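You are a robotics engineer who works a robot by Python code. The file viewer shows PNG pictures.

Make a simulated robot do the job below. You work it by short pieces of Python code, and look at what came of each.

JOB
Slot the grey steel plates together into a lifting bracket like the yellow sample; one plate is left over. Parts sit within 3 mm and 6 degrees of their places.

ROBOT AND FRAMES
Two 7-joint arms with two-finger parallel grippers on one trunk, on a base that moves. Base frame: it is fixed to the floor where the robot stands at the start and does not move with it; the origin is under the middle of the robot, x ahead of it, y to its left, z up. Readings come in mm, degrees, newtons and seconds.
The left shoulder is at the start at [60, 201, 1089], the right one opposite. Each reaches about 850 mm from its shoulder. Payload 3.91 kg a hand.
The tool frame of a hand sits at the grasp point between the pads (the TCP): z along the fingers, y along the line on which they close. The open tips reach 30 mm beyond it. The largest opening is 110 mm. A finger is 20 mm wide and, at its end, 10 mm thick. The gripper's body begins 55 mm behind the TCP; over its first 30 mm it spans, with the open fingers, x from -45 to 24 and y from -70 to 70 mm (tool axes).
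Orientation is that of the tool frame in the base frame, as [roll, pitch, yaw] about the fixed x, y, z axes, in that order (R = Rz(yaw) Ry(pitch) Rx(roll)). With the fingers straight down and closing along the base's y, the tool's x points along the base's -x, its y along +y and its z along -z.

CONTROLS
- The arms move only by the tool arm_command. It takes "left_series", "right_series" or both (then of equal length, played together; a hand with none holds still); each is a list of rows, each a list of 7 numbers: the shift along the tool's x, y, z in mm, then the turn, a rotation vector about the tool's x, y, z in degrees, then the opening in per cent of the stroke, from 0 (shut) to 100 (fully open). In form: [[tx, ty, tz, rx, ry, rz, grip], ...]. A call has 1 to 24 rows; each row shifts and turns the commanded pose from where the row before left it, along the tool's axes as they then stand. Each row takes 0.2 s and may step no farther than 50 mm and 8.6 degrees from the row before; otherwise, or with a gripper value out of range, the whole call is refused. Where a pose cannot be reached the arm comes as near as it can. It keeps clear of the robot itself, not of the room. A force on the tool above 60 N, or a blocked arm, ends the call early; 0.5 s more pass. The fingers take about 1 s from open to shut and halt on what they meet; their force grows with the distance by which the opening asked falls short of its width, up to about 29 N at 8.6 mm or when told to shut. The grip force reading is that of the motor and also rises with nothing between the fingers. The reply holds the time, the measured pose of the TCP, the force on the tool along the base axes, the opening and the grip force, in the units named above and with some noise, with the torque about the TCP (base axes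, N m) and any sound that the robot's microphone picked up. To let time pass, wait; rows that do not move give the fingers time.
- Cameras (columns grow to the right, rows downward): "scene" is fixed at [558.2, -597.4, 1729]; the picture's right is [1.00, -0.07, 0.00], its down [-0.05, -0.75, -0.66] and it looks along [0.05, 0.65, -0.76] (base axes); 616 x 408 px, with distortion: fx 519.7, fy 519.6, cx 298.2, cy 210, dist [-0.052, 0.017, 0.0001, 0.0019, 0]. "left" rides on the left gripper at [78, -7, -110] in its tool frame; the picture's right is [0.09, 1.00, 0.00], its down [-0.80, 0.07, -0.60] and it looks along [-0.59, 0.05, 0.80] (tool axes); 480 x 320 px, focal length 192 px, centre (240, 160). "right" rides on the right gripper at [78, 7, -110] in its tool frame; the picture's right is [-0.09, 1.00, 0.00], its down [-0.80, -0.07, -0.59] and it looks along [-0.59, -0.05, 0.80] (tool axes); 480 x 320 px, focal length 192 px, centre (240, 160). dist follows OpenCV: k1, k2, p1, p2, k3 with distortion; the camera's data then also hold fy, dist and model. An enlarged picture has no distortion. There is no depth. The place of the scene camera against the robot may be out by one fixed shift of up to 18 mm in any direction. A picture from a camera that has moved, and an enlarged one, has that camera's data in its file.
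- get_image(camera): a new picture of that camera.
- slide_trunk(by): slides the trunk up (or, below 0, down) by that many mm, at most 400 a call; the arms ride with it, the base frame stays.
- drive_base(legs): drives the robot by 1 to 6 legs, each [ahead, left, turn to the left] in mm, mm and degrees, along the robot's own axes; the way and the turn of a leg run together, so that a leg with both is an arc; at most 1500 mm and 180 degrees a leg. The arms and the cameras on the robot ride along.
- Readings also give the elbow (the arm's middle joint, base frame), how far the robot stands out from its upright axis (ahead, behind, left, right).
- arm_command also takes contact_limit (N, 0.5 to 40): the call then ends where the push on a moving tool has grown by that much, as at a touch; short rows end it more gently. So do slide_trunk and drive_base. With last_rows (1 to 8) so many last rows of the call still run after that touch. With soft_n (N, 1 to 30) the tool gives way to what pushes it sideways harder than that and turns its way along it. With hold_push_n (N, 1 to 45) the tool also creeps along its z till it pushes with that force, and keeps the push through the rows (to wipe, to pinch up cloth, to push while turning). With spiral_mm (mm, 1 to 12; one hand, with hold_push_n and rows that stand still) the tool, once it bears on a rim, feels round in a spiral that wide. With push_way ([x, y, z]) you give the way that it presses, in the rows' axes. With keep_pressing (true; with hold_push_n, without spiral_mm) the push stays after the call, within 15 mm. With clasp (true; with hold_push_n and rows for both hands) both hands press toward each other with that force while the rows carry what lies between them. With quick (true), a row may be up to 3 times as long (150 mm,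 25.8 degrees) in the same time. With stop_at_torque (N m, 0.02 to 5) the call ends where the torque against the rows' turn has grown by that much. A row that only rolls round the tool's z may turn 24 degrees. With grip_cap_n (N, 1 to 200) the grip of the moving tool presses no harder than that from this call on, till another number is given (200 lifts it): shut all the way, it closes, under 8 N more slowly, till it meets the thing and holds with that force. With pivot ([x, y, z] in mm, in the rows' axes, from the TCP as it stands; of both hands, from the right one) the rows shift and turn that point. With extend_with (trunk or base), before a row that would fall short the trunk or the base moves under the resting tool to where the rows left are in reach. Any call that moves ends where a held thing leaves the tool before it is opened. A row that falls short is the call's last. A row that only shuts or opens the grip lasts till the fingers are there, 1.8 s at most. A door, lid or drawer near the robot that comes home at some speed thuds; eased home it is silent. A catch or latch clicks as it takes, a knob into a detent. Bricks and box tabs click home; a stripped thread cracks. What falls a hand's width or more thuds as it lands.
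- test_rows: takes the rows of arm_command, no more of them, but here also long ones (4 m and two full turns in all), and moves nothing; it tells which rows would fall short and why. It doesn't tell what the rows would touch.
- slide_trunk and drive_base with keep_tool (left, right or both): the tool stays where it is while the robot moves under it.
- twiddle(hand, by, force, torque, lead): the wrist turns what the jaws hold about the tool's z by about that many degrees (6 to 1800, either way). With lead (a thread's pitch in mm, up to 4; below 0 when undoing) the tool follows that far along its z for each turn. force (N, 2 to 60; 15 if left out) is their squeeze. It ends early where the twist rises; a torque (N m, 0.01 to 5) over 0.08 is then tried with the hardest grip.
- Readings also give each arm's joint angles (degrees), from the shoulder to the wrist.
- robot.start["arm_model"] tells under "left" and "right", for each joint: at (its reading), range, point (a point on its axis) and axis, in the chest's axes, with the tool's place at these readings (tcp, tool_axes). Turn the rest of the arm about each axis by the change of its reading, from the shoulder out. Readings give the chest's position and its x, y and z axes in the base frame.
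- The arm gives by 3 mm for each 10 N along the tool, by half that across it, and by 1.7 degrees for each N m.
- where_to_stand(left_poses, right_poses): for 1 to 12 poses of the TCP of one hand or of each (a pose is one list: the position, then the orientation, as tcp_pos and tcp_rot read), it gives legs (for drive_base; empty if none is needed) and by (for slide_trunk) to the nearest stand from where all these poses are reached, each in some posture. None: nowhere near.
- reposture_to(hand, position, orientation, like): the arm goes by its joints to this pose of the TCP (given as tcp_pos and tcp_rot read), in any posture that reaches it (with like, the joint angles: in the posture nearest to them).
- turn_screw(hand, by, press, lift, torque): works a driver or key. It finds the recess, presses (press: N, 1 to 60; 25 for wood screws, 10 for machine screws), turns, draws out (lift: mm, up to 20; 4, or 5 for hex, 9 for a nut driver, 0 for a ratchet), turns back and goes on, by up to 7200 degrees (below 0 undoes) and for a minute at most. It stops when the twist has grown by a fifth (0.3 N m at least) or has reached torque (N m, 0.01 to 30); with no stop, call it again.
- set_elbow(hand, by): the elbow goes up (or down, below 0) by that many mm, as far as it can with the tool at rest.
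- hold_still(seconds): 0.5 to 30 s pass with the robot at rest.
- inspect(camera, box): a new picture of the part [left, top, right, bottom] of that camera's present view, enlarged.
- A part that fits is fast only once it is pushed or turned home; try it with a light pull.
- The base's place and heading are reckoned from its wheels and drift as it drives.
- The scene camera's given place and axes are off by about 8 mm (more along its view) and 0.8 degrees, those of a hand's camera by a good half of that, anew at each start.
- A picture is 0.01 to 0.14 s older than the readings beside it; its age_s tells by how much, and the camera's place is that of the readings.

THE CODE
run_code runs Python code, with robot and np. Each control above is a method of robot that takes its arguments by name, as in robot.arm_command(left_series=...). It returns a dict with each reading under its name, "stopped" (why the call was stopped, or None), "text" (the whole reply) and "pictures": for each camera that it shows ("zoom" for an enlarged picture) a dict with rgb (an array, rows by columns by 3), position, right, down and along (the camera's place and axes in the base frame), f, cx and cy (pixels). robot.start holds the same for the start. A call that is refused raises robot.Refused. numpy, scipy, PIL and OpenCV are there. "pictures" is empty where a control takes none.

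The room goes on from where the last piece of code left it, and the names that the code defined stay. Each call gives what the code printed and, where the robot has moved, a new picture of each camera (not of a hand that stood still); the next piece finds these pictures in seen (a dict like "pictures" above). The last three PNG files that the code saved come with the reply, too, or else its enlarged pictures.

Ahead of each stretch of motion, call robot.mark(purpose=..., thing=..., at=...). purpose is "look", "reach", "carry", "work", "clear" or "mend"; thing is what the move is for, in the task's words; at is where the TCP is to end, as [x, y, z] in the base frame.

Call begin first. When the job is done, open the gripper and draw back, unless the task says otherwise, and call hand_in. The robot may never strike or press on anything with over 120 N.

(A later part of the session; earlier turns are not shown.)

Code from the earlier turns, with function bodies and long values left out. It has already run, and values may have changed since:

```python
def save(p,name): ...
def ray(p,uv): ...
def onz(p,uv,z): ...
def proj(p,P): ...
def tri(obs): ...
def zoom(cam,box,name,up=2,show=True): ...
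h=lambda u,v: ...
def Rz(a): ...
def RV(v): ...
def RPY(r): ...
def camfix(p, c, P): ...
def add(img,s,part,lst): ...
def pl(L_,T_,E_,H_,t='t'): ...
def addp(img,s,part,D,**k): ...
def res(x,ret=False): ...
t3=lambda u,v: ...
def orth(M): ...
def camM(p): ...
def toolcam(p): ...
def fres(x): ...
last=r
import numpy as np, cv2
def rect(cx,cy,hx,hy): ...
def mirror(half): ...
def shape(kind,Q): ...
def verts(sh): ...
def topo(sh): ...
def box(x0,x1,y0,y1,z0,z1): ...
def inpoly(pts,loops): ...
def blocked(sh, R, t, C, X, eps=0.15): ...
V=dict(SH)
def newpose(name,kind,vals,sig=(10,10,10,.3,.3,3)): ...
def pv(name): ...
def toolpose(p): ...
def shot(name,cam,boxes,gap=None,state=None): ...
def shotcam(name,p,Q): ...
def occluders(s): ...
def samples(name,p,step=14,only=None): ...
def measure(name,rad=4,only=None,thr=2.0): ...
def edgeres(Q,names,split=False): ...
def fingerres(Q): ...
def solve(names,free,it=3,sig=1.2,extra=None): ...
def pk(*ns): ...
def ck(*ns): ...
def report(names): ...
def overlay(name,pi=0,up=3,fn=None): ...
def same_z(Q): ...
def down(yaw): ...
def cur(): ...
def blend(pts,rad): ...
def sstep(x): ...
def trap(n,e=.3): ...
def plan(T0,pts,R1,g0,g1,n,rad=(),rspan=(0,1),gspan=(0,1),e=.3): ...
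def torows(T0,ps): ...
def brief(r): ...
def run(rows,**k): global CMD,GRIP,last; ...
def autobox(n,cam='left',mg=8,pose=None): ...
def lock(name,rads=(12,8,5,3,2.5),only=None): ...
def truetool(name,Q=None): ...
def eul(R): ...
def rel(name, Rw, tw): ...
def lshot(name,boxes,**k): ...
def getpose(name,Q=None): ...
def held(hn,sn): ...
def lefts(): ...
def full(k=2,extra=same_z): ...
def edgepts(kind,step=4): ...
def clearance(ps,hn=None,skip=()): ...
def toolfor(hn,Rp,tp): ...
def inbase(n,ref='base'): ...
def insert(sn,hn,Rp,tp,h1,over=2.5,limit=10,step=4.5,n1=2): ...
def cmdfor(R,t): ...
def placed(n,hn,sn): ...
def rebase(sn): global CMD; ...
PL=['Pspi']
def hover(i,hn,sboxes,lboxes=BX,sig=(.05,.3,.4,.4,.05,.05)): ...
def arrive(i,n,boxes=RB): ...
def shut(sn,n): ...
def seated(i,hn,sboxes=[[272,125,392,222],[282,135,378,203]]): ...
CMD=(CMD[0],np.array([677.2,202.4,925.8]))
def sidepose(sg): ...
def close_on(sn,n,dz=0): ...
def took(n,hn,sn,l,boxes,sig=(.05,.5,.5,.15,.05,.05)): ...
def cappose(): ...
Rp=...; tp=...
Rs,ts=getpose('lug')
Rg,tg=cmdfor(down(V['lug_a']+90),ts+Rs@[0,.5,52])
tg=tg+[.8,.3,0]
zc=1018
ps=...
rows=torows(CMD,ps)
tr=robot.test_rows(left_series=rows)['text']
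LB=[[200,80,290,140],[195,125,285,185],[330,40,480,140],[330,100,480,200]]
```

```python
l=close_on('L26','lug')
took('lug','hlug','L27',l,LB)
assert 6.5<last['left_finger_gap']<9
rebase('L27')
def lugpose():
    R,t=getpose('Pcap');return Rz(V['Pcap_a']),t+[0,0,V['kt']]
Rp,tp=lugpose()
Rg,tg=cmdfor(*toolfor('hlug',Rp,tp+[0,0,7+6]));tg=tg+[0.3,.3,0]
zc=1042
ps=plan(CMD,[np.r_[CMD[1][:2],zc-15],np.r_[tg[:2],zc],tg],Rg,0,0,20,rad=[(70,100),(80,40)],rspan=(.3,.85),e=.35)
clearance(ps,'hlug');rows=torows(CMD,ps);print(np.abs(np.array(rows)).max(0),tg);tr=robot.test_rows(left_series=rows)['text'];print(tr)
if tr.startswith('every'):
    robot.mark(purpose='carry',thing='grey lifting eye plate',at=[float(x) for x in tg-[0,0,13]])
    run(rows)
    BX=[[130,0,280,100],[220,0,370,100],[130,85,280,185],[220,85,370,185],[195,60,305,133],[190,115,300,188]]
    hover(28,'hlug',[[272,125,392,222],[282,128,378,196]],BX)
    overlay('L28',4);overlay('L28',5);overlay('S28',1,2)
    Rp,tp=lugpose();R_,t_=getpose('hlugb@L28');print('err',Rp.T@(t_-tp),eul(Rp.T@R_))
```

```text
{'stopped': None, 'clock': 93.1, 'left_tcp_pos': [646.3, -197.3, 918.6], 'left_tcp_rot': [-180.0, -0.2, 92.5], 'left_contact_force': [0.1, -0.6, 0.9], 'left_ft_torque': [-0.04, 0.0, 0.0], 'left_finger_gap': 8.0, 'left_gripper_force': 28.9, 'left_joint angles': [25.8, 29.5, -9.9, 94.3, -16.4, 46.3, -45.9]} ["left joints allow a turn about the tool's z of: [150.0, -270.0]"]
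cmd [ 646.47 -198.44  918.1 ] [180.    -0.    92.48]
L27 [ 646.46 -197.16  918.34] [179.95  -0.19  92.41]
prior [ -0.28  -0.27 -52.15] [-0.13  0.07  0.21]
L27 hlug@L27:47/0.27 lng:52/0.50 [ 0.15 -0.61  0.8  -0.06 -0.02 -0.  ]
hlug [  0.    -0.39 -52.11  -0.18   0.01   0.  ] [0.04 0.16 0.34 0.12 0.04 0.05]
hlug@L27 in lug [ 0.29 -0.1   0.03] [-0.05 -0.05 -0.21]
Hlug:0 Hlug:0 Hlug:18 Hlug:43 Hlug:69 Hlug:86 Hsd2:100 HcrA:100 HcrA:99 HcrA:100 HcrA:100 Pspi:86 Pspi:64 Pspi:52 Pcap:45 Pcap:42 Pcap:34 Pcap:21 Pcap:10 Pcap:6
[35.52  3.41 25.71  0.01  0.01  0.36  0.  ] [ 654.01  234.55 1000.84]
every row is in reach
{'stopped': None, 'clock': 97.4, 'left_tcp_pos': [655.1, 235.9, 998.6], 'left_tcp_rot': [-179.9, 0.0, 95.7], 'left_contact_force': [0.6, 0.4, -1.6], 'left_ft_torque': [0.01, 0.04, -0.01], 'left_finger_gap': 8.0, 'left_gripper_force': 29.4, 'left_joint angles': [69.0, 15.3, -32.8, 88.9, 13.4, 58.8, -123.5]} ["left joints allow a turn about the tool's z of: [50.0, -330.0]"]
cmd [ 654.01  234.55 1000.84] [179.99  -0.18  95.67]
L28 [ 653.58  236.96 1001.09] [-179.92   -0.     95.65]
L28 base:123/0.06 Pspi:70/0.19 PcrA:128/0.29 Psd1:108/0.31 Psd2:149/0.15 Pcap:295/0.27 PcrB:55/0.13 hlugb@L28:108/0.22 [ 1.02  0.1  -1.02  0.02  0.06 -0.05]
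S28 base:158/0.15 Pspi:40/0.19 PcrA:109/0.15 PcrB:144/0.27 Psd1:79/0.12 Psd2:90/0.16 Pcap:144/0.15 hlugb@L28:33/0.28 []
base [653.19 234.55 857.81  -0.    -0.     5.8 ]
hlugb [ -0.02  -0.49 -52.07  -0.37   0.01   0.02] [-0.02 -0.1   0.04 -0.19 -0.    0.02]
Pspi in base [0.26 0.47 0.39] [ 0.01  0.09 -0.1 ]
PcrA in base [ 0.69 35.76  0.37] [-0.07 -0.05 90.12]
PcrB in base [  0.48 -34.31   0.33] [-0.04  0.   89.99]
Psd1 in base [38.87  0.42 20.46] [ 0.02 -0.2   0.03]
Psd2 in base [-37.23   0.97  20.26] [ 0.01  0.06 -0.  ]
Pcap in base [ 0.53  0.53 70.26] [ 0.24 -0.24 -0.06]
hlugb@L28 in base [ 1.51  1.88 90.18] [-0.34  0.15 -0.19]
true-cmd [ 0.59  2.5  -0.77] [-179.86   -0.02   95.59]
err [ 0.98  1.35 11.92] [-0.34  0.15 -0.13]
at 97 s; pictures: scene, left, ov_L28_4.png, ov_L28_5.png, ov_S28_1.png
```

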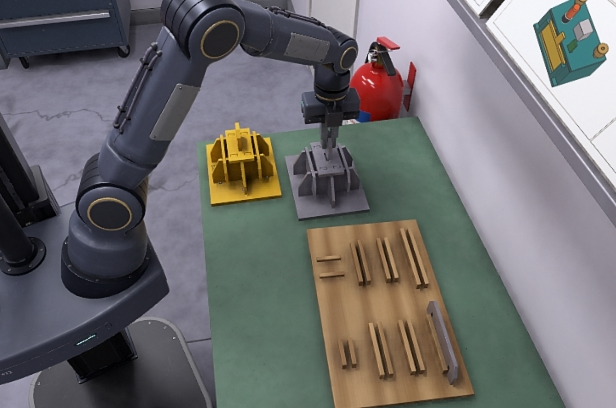

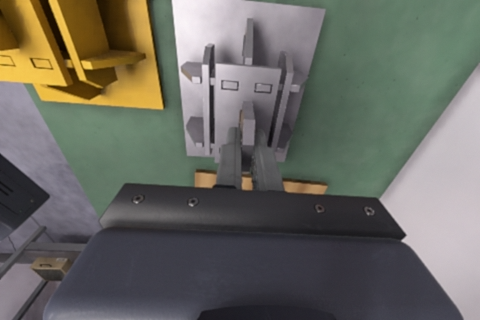

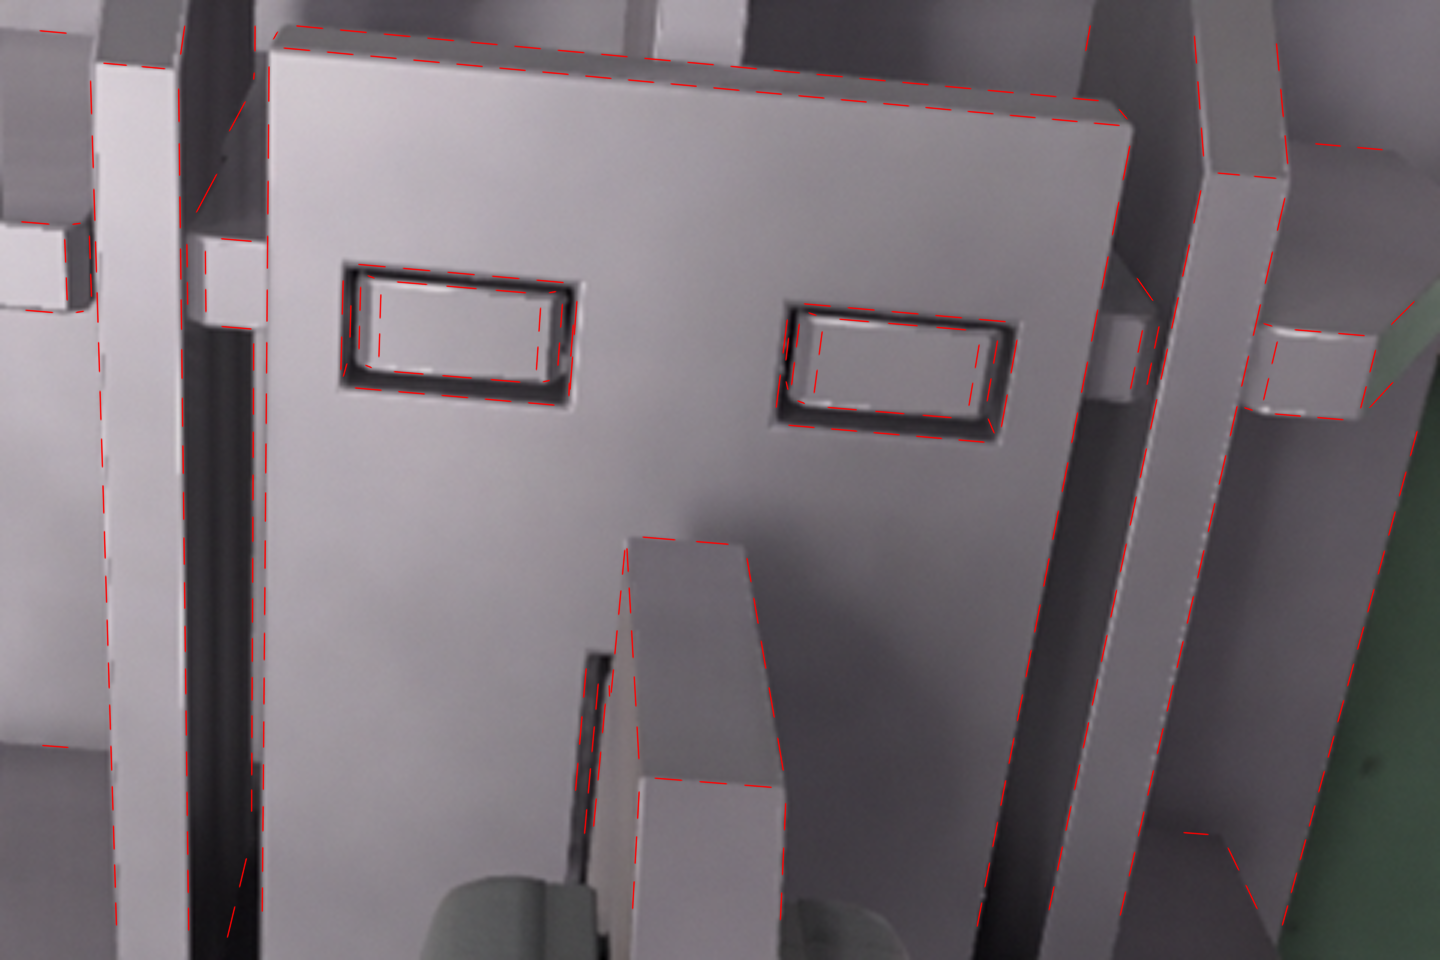

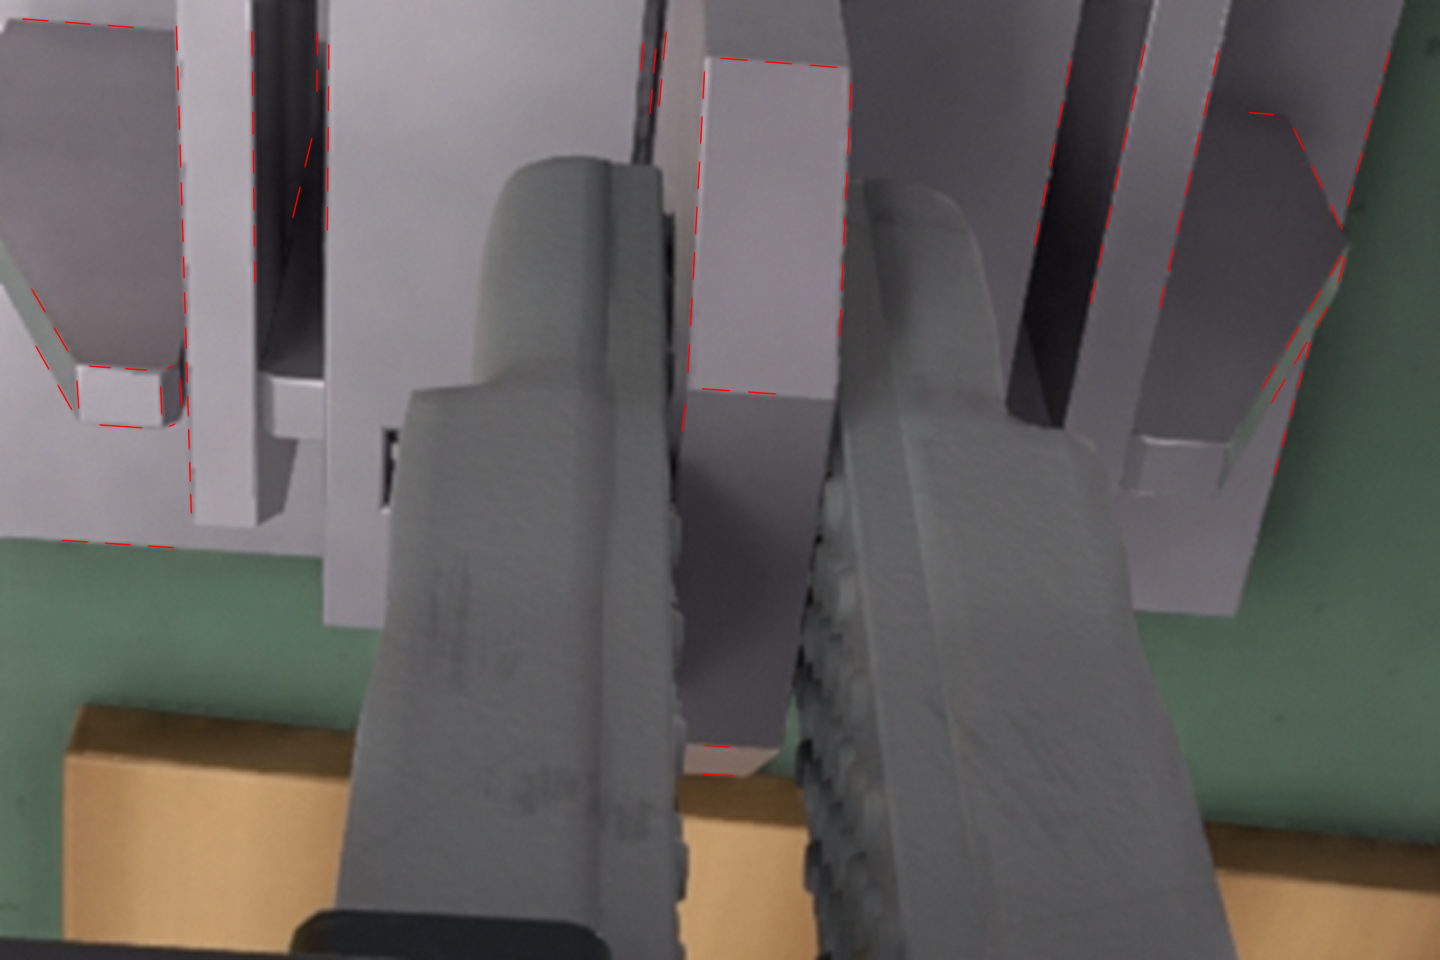

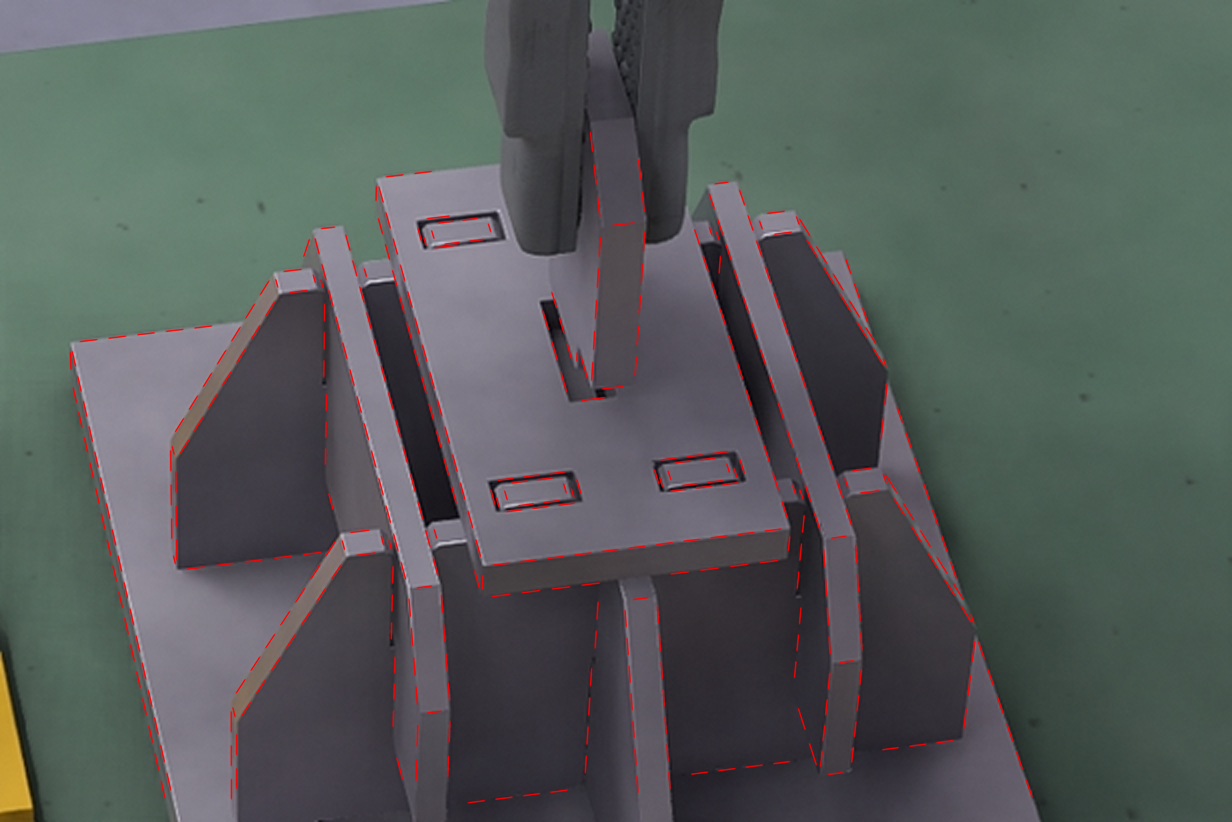

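```python
Rg,tg=rel('L28',*toolfor('hlugb',Rp@RV([-.15,.05,0]),tp+Rp@[0.05,.1,9]))
run(torows(CMD,plan(CMD,[tg],Rg,0,0,2,e=.01)),contact_limit=5)
seated(29,'hlugb',[[272,125,392,222],[282,128,378,196]])
Rp,tp=lugpose();R_,t_=getpose('hlugb@L29');e=Rp.T@(t_+R_@[0,0,-7]-tp);print('err',e,eul(Rp.T@R_))
if abs(e[0])<.6 and abs(e[1])<.7:
    d=Rp@np.r_[-.7*e[:2],0]; zs=np.linspace(0,-(e[2]+7+2),6)[1:]
    run(torows(CMD,[(CMD[0],CMD[1]+d+[0,0,z],0) for z in np.r_[-.7,zs]]),contact_limit=8)
    seated(30,'hlugb',[[272,125,392,222],[282,128,378,196]])
```

```text
{'stopped': None, 'clock': 98.2, 'left_tcp_pos': [653.6, 234.4, 996.3], 'left_tcp_rot': [-179.8, -0.1, 95.7], 'left_contact_force': [-0.3, 0.5, -1.3], 'left_ft_torque': [-0.03, 0.02, 0.02], 'left_finger_gap': 8.0, 'left_gripper_force': 29.5, 'left_joint angles': [68.8, 15.3, -32.7, 89.5, 13.3, 58.2, -123.3]} ["left joints allow a turn about the tool's z of: [50.0, -330.0]"]
cmd [653.14 233.03 997.92] [179.88  -0.38  95.8 ]
L29 [652.89 235.35 996.36] [-179.83   -0.01   95.63]
L29 base:116/0.08 Pspi:58/0.11 PcrA:127/0.28 Psd2:141/0.15 Pcap:290/0.28 Psd1:101/0.31 PcrB:59/0.15 hlugb@L29:100/0.21 [ 0.84 -0.56  0.58 -0.01  0.   -0.09]
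S29 base:158/0.15 Pspi:40/0.18 PcrA:103/0.16 PcrB:144/0.26 Psd1:79/0.13 Psd2:90/0.16 Pcap:143/0.16 hlugb@L29:38/0.13 []
Pspi in base [0.26 0.51 0.29] [-0.01  0.12 -0.1 ]
PcrA in base [ 0.7  35.79  0.3 ] [-0.09 -0.02 90.11]
PcrB in base [  0.5  -34.29   0.26] [-0.04  0.04 89.98]
Psd1 in base [38.89  0.51 20.39] [ 0.03 -0.22  0.05]
Psd2 in base [-37.24   1.04  20.2 ] [0.   0.08 0.01]
Pcap in base [ 0.53  0.59 70.19] [ 0.22 -0.2  -0.04]
hlugb@L29 in base [ 0.38 -0.31 87.06] [-0.36  0.18 -0.24]
true-cmd [ 0.59  1.76 -0.97]
err [-0.17 -0.94  1.88] [-0.36  0.18 -0.2 ]
at 98 s; pictures: scene, ov_L29_5.png, ov_S29_1.png
```

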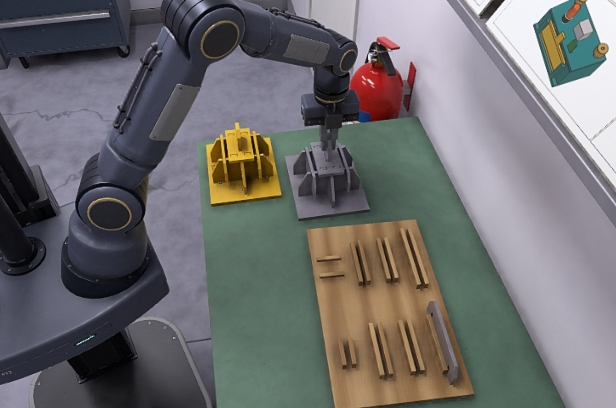

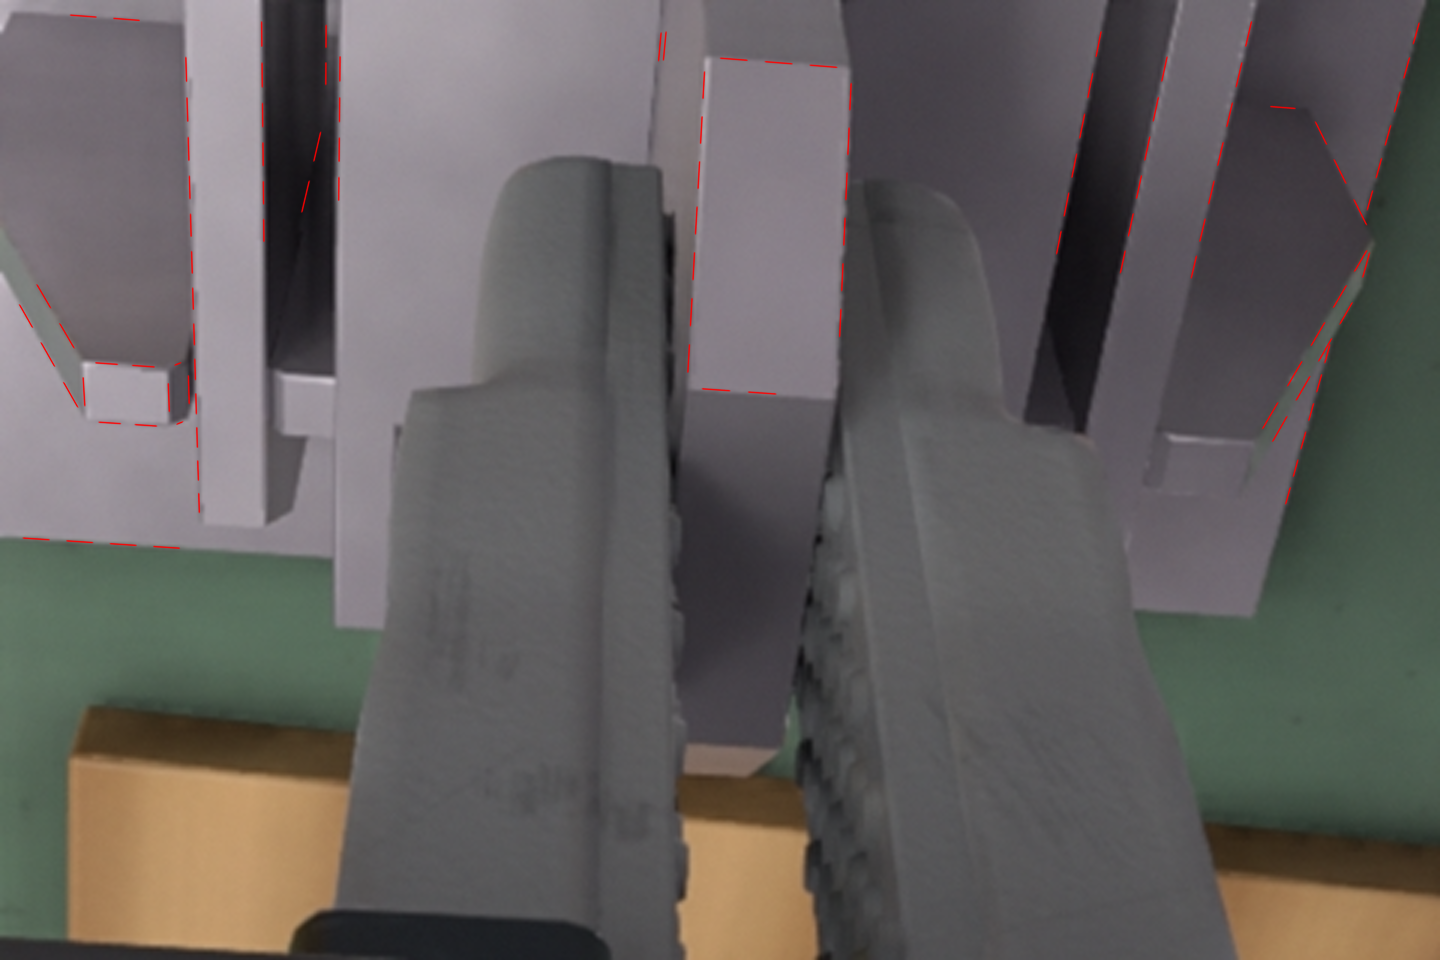

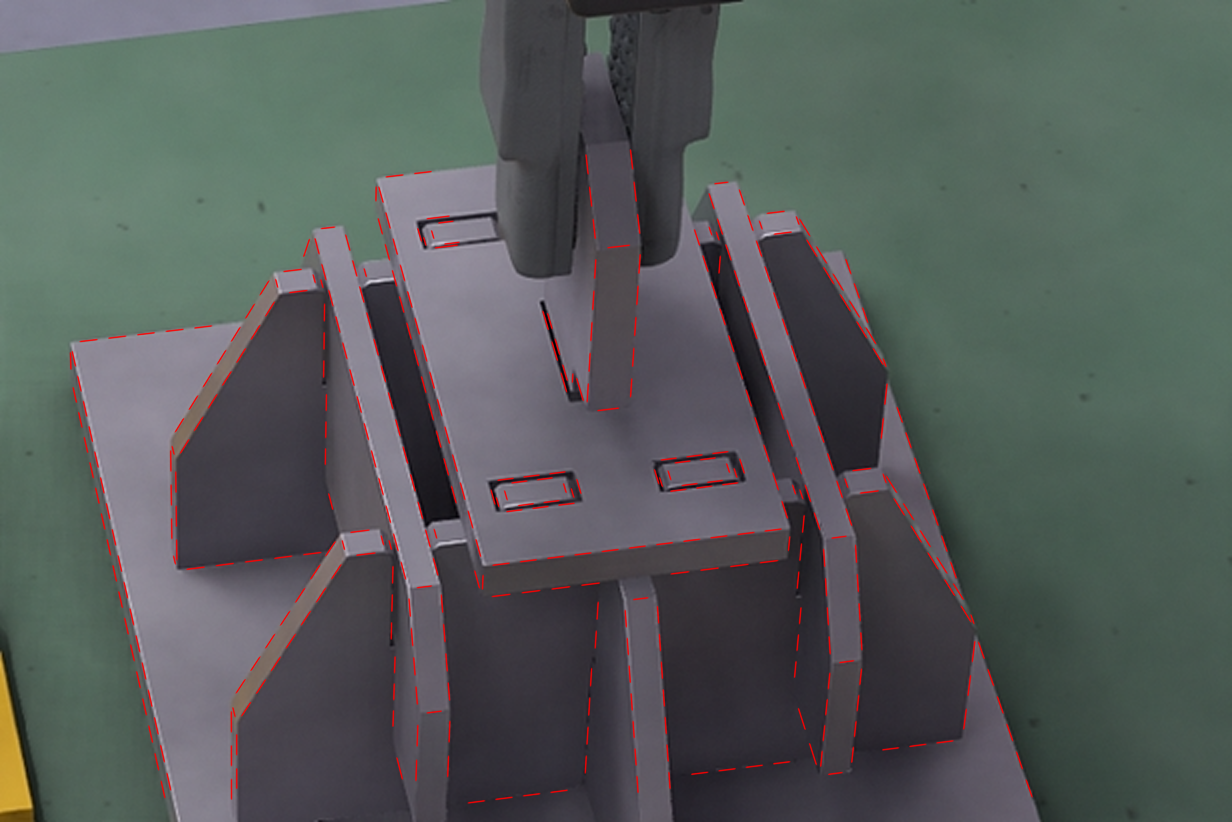

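```python
d=Rp@np.r_[0.08,.75,0]; zs=np.linspace(0,-(e[2]+7+2),6)[1:]
run(torows(CMD,[(CMD[0],CMD[1]+d+[0,0,z],0) for z in np.r_[-.8,zs]]),contact_limit=8)
seated(30,'hlugb',[[272,125,392,222],[282,128,378,196]])
```

```text
{'stopped': None, 'clock': 99.7, 'left_tcp_pos': [653.2, 235.7, 987.7], 'left_tcp_rot': [-179.9, -0.1, 95.7], 'left_contact_force': [0.5, 0.3, 2.6], 'left_ft_torque': [0.09, 0.04, -0.01], 'left_finger_gap': 8.0, 'left_gripper_force': 28.9, 'left_joint angles': [69.3, 16.2, -32.5, 90.0, 14.0, 56.9, -124.0]} ["left joints allow a turn about the tool's z of: [50.0, -330.0]"]
cmd [653.14 233.78 987.03] [179.88  -0.38  95.8 ]
L30 [653.38 235.9  989.28] [179.98  -0.02  95.65]
L30 base:113/0.06 Pspi:61/0.16 PcrA:138/0.32 Psd2:148/0.14 Pcap:307/0.28 Psd1:101/0.30 PcrB:58/0.15 hlugb@L30:81/0.13 [-0.16  0.29 -0.78  0.07  0.11 -0.09]
S30 base:158/0.15 Pspi:40/0.18 PcrA:102/0.21 PcrB:142/0.23 Psd1:73/0.14 Psd2:90/0.16 Pcap:136/0.17 hlugb@L30:26/0.29 []
Pspi in base [0.24 0.48 0.36] [ 0.   0.1 -0.1]
PcrA in base [ 0.7  35.73  0.34] [-0.09  0.02 90.1 ]
PcrB in base [  0.5  -34.31   0.3 ] [-0.05  0.08 90.  ]
Psd1 in base [38.87  0.48 20.46] [ 0.04 -0.21  0.06]
Psd2 in base [-37.23   1.    20.28] [0.01 0.05 0.  ]
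Pcap in base [ 0.53  0.97 70.22] [ 0.27 -0.1  -0.13]
hlugb@L30 in base [ 0.1   1.23 78.62] [-0.27  0.09 -0.22]
true-cmd [0.08 2.41 1.46]
at 100 s; pictures: scene, left, ov_L30_5.png, ov_S30_1.png
```

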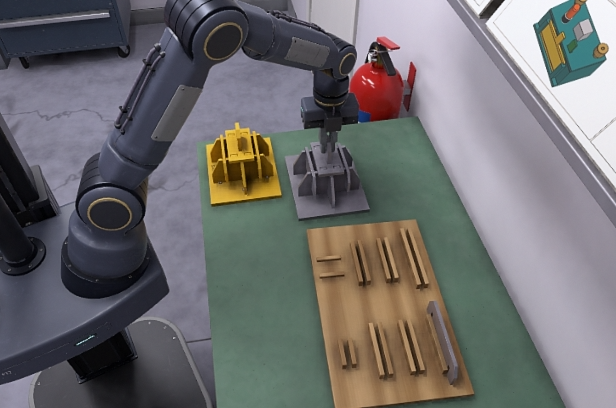

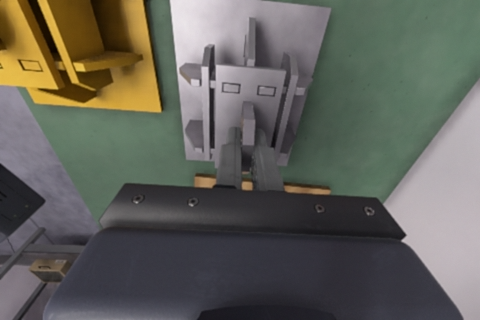

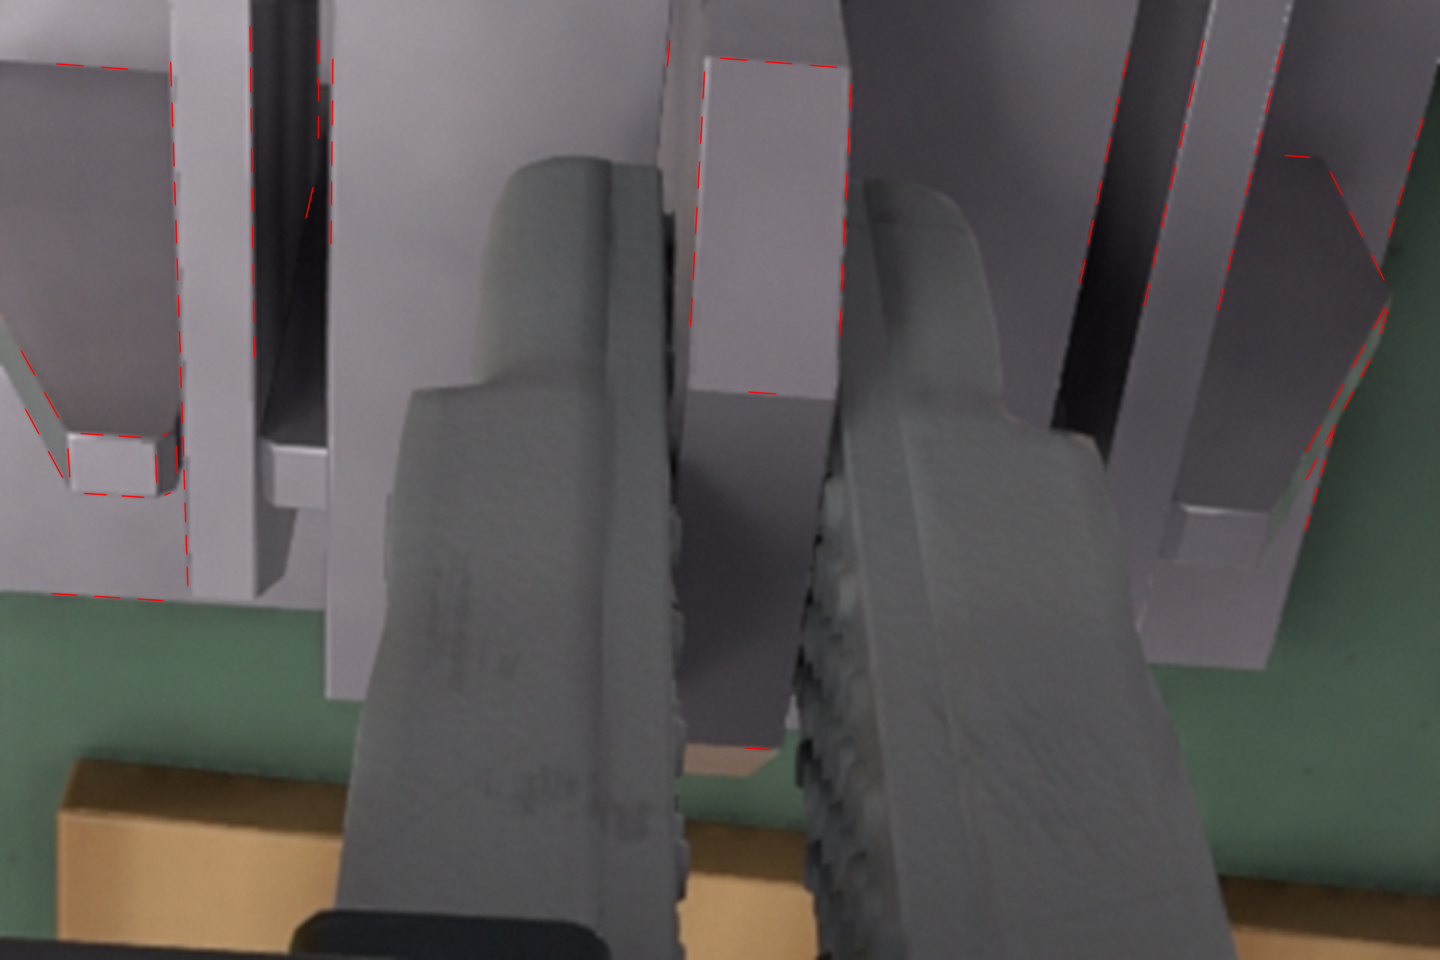

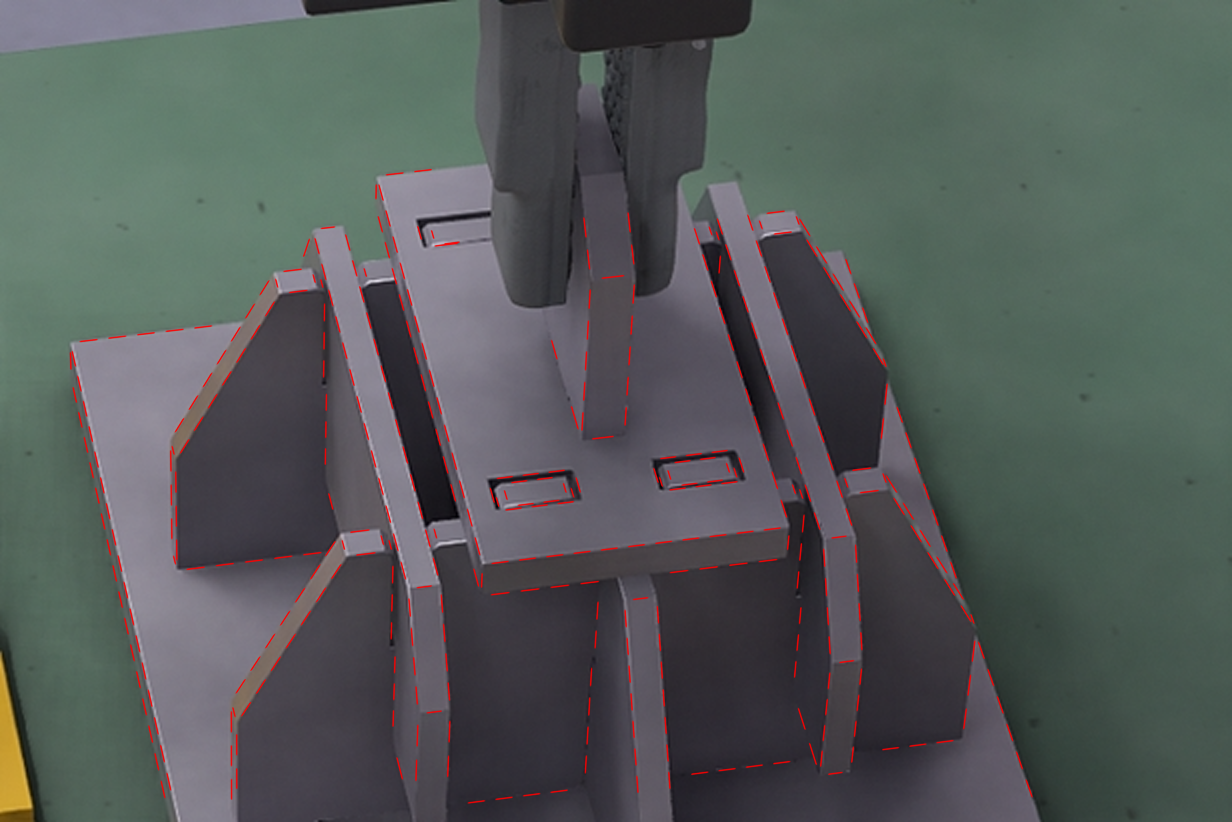

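```python
placed('Plug','hlugb','L30');PL.append('Plug')
tg=CMD[1]+[-25,25,150]
robot.mark(purpose='clear',thing='lifting bracket',at=[float(x) for x in tg])
run([[0,0,0,0,0,0,28]])
assert last['left_finger_gap']>24
ps=plan(CMD,[CMD[1]+[0,0,90],tg],CMD[0],28,100,9,rad=[(45,60)],gspan=(.1,.9),e=.4)
run(torows(CMD,ps))
lshot('L31',[[190,20,350,127],[190,60,350,167],[215,55,325,128]]);shot('S31','scene',[[272,120,392,222],[282,128,378,196]],state=['base']+PL)
lock('L31',(10,6,4))
for rad in(4,2.5,2.5):
    measure('L31',rad);measure('S31',rad);solve(['L31','S31'],ck('L31')+pk(*PL)+['base_x','base_y','base_a','base_z'])
report(['L31','S31']);print(pv('base'))
for n in PL: inbase(n)
zoom('scene',[195,105,385,225],'final_scene');zoom('left',[90,10,350,165],'final_left',3)
```

```text
{'stopped': None, 'clock': 100.9, 'left_tcp_pos': [653.3, 235.8, 987.6], 'left_tcp_rot': [-179.9, -0.1, 95.7], 'left_contact_force': [-0.4, 0.1, 1.0], 'left_ft_torque': [-0.01, 0.0, -0.01], 'left_finger_gap': 30.6, 'left_gripper_force': 0.1, 'left_joint angles': [69.3, 16.3, -32.5, 89.9, 14.0, 57.0, -124.0]} ["left joints allow a turn about the tool's z of: [50.0, -330.0]"]
cmd [653.14 233.78 987.03] [179.88  -0.38  95.8 ]
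{'stopped': None, 'clock': 103.6, 'left_tcp_pos': [630.3, 260.4, 1135.1], 'left_tcp_rot': [-179.9, -0.4, 95.9], 'left_contact_force': [0.2, -0.2, -0.8], 'left_ft_torque': [0.0, -0.01, 0.01], 'left_finger_gap': 108.9, 'left_gripper_force': 0.0, 'left_joint angles': [69.0, 4.2, -35.5, 77.5, 7.0, 79.5, -122.7]} ["left joints allow a turn about the tool's z of: [50.0, -330.0]"]
cmd [ 628.14  258.78 1137.03] [179.88  -0.38  95.8 ]
L31 [ 629.16  259.87 1137.23] [-179.97   -0.42   96.06]
L31 base:150/0.08 Pspi:28/0.14 PcrA:142/0.30 PcrB:122/0.21 Psd1:110/0.29 Psd2:149/0.18 Pcap:246/0.25 Plug:71/0.17 [ 0.24  0.27 -0.19  0.05  0.05 -0.07]
S31 base:153/0.11 Pspi:38/0.17 PcrA:110/0.17 PcrB:136/0.22 Psd1:78/0.14 Psd2:84/0.17 Pcap:159/0.14 Plug:55/0.14 []
[653.16 234.29 858.12  -0.    -0.     5.82]
Pspi in base [0.29 0.45 0.25] [ 0.01  0.13 -0.15]
PcrA in base [ 0.72 35.73  0.29] [-0.06 -0.03 90.07]
PcrB in base [  0.52 -34.23   0.2 ] [-0.02  0.05 90.01]
Psd1 in base [38.87  0.43 20.34] [ 0.02 -0.18 -0.  ]
Psd2 in base [-37.18   0.96  20.29] [-0.01 -0.03 -0.06]
Pcap in base [ 0.46  0.88 70.21] [ 0.13 -0.24 -0.19]
Plug in base [ 0.42  1.29 78.32] [ 0.01 -0.04 -0.24]
at 104 s; pictures: scene, left, final_scene.png, final_left.png
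```

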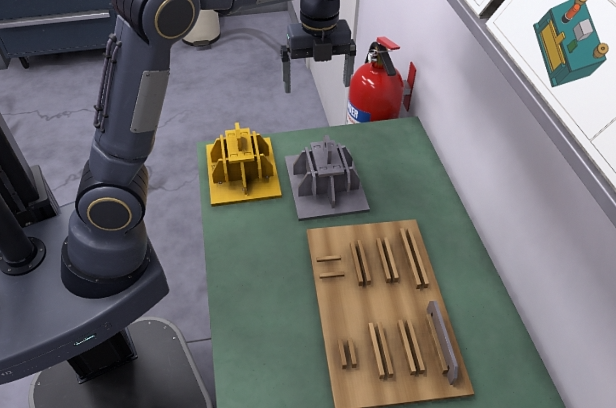

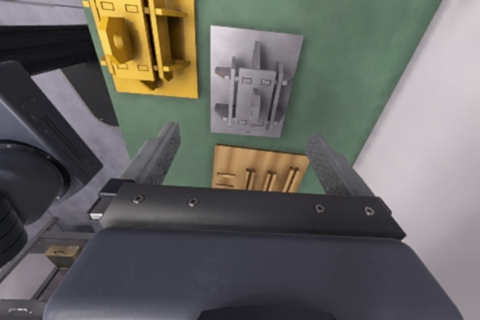

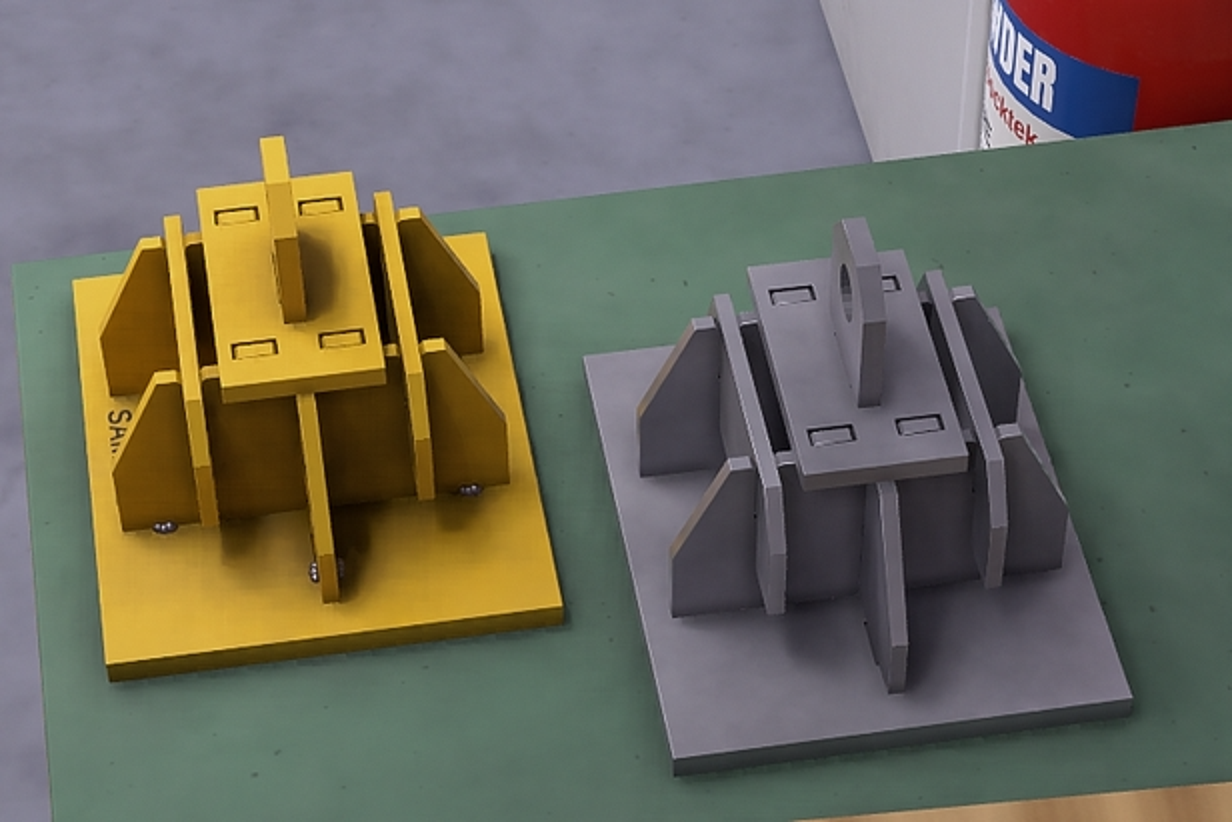

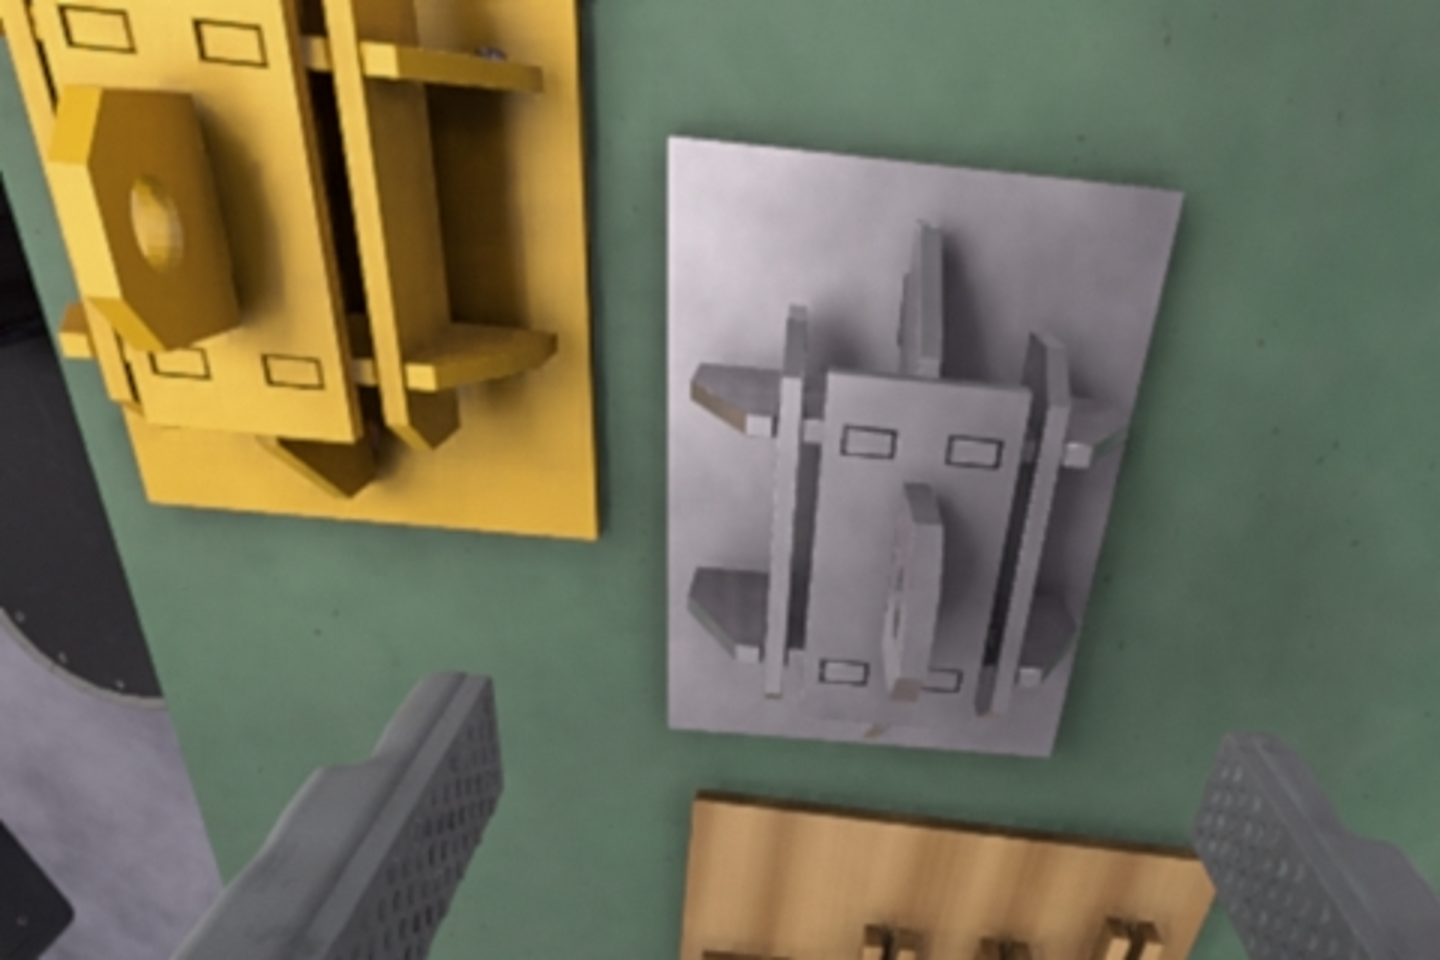

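Request:
hand_in()

```text
Handed in.
```

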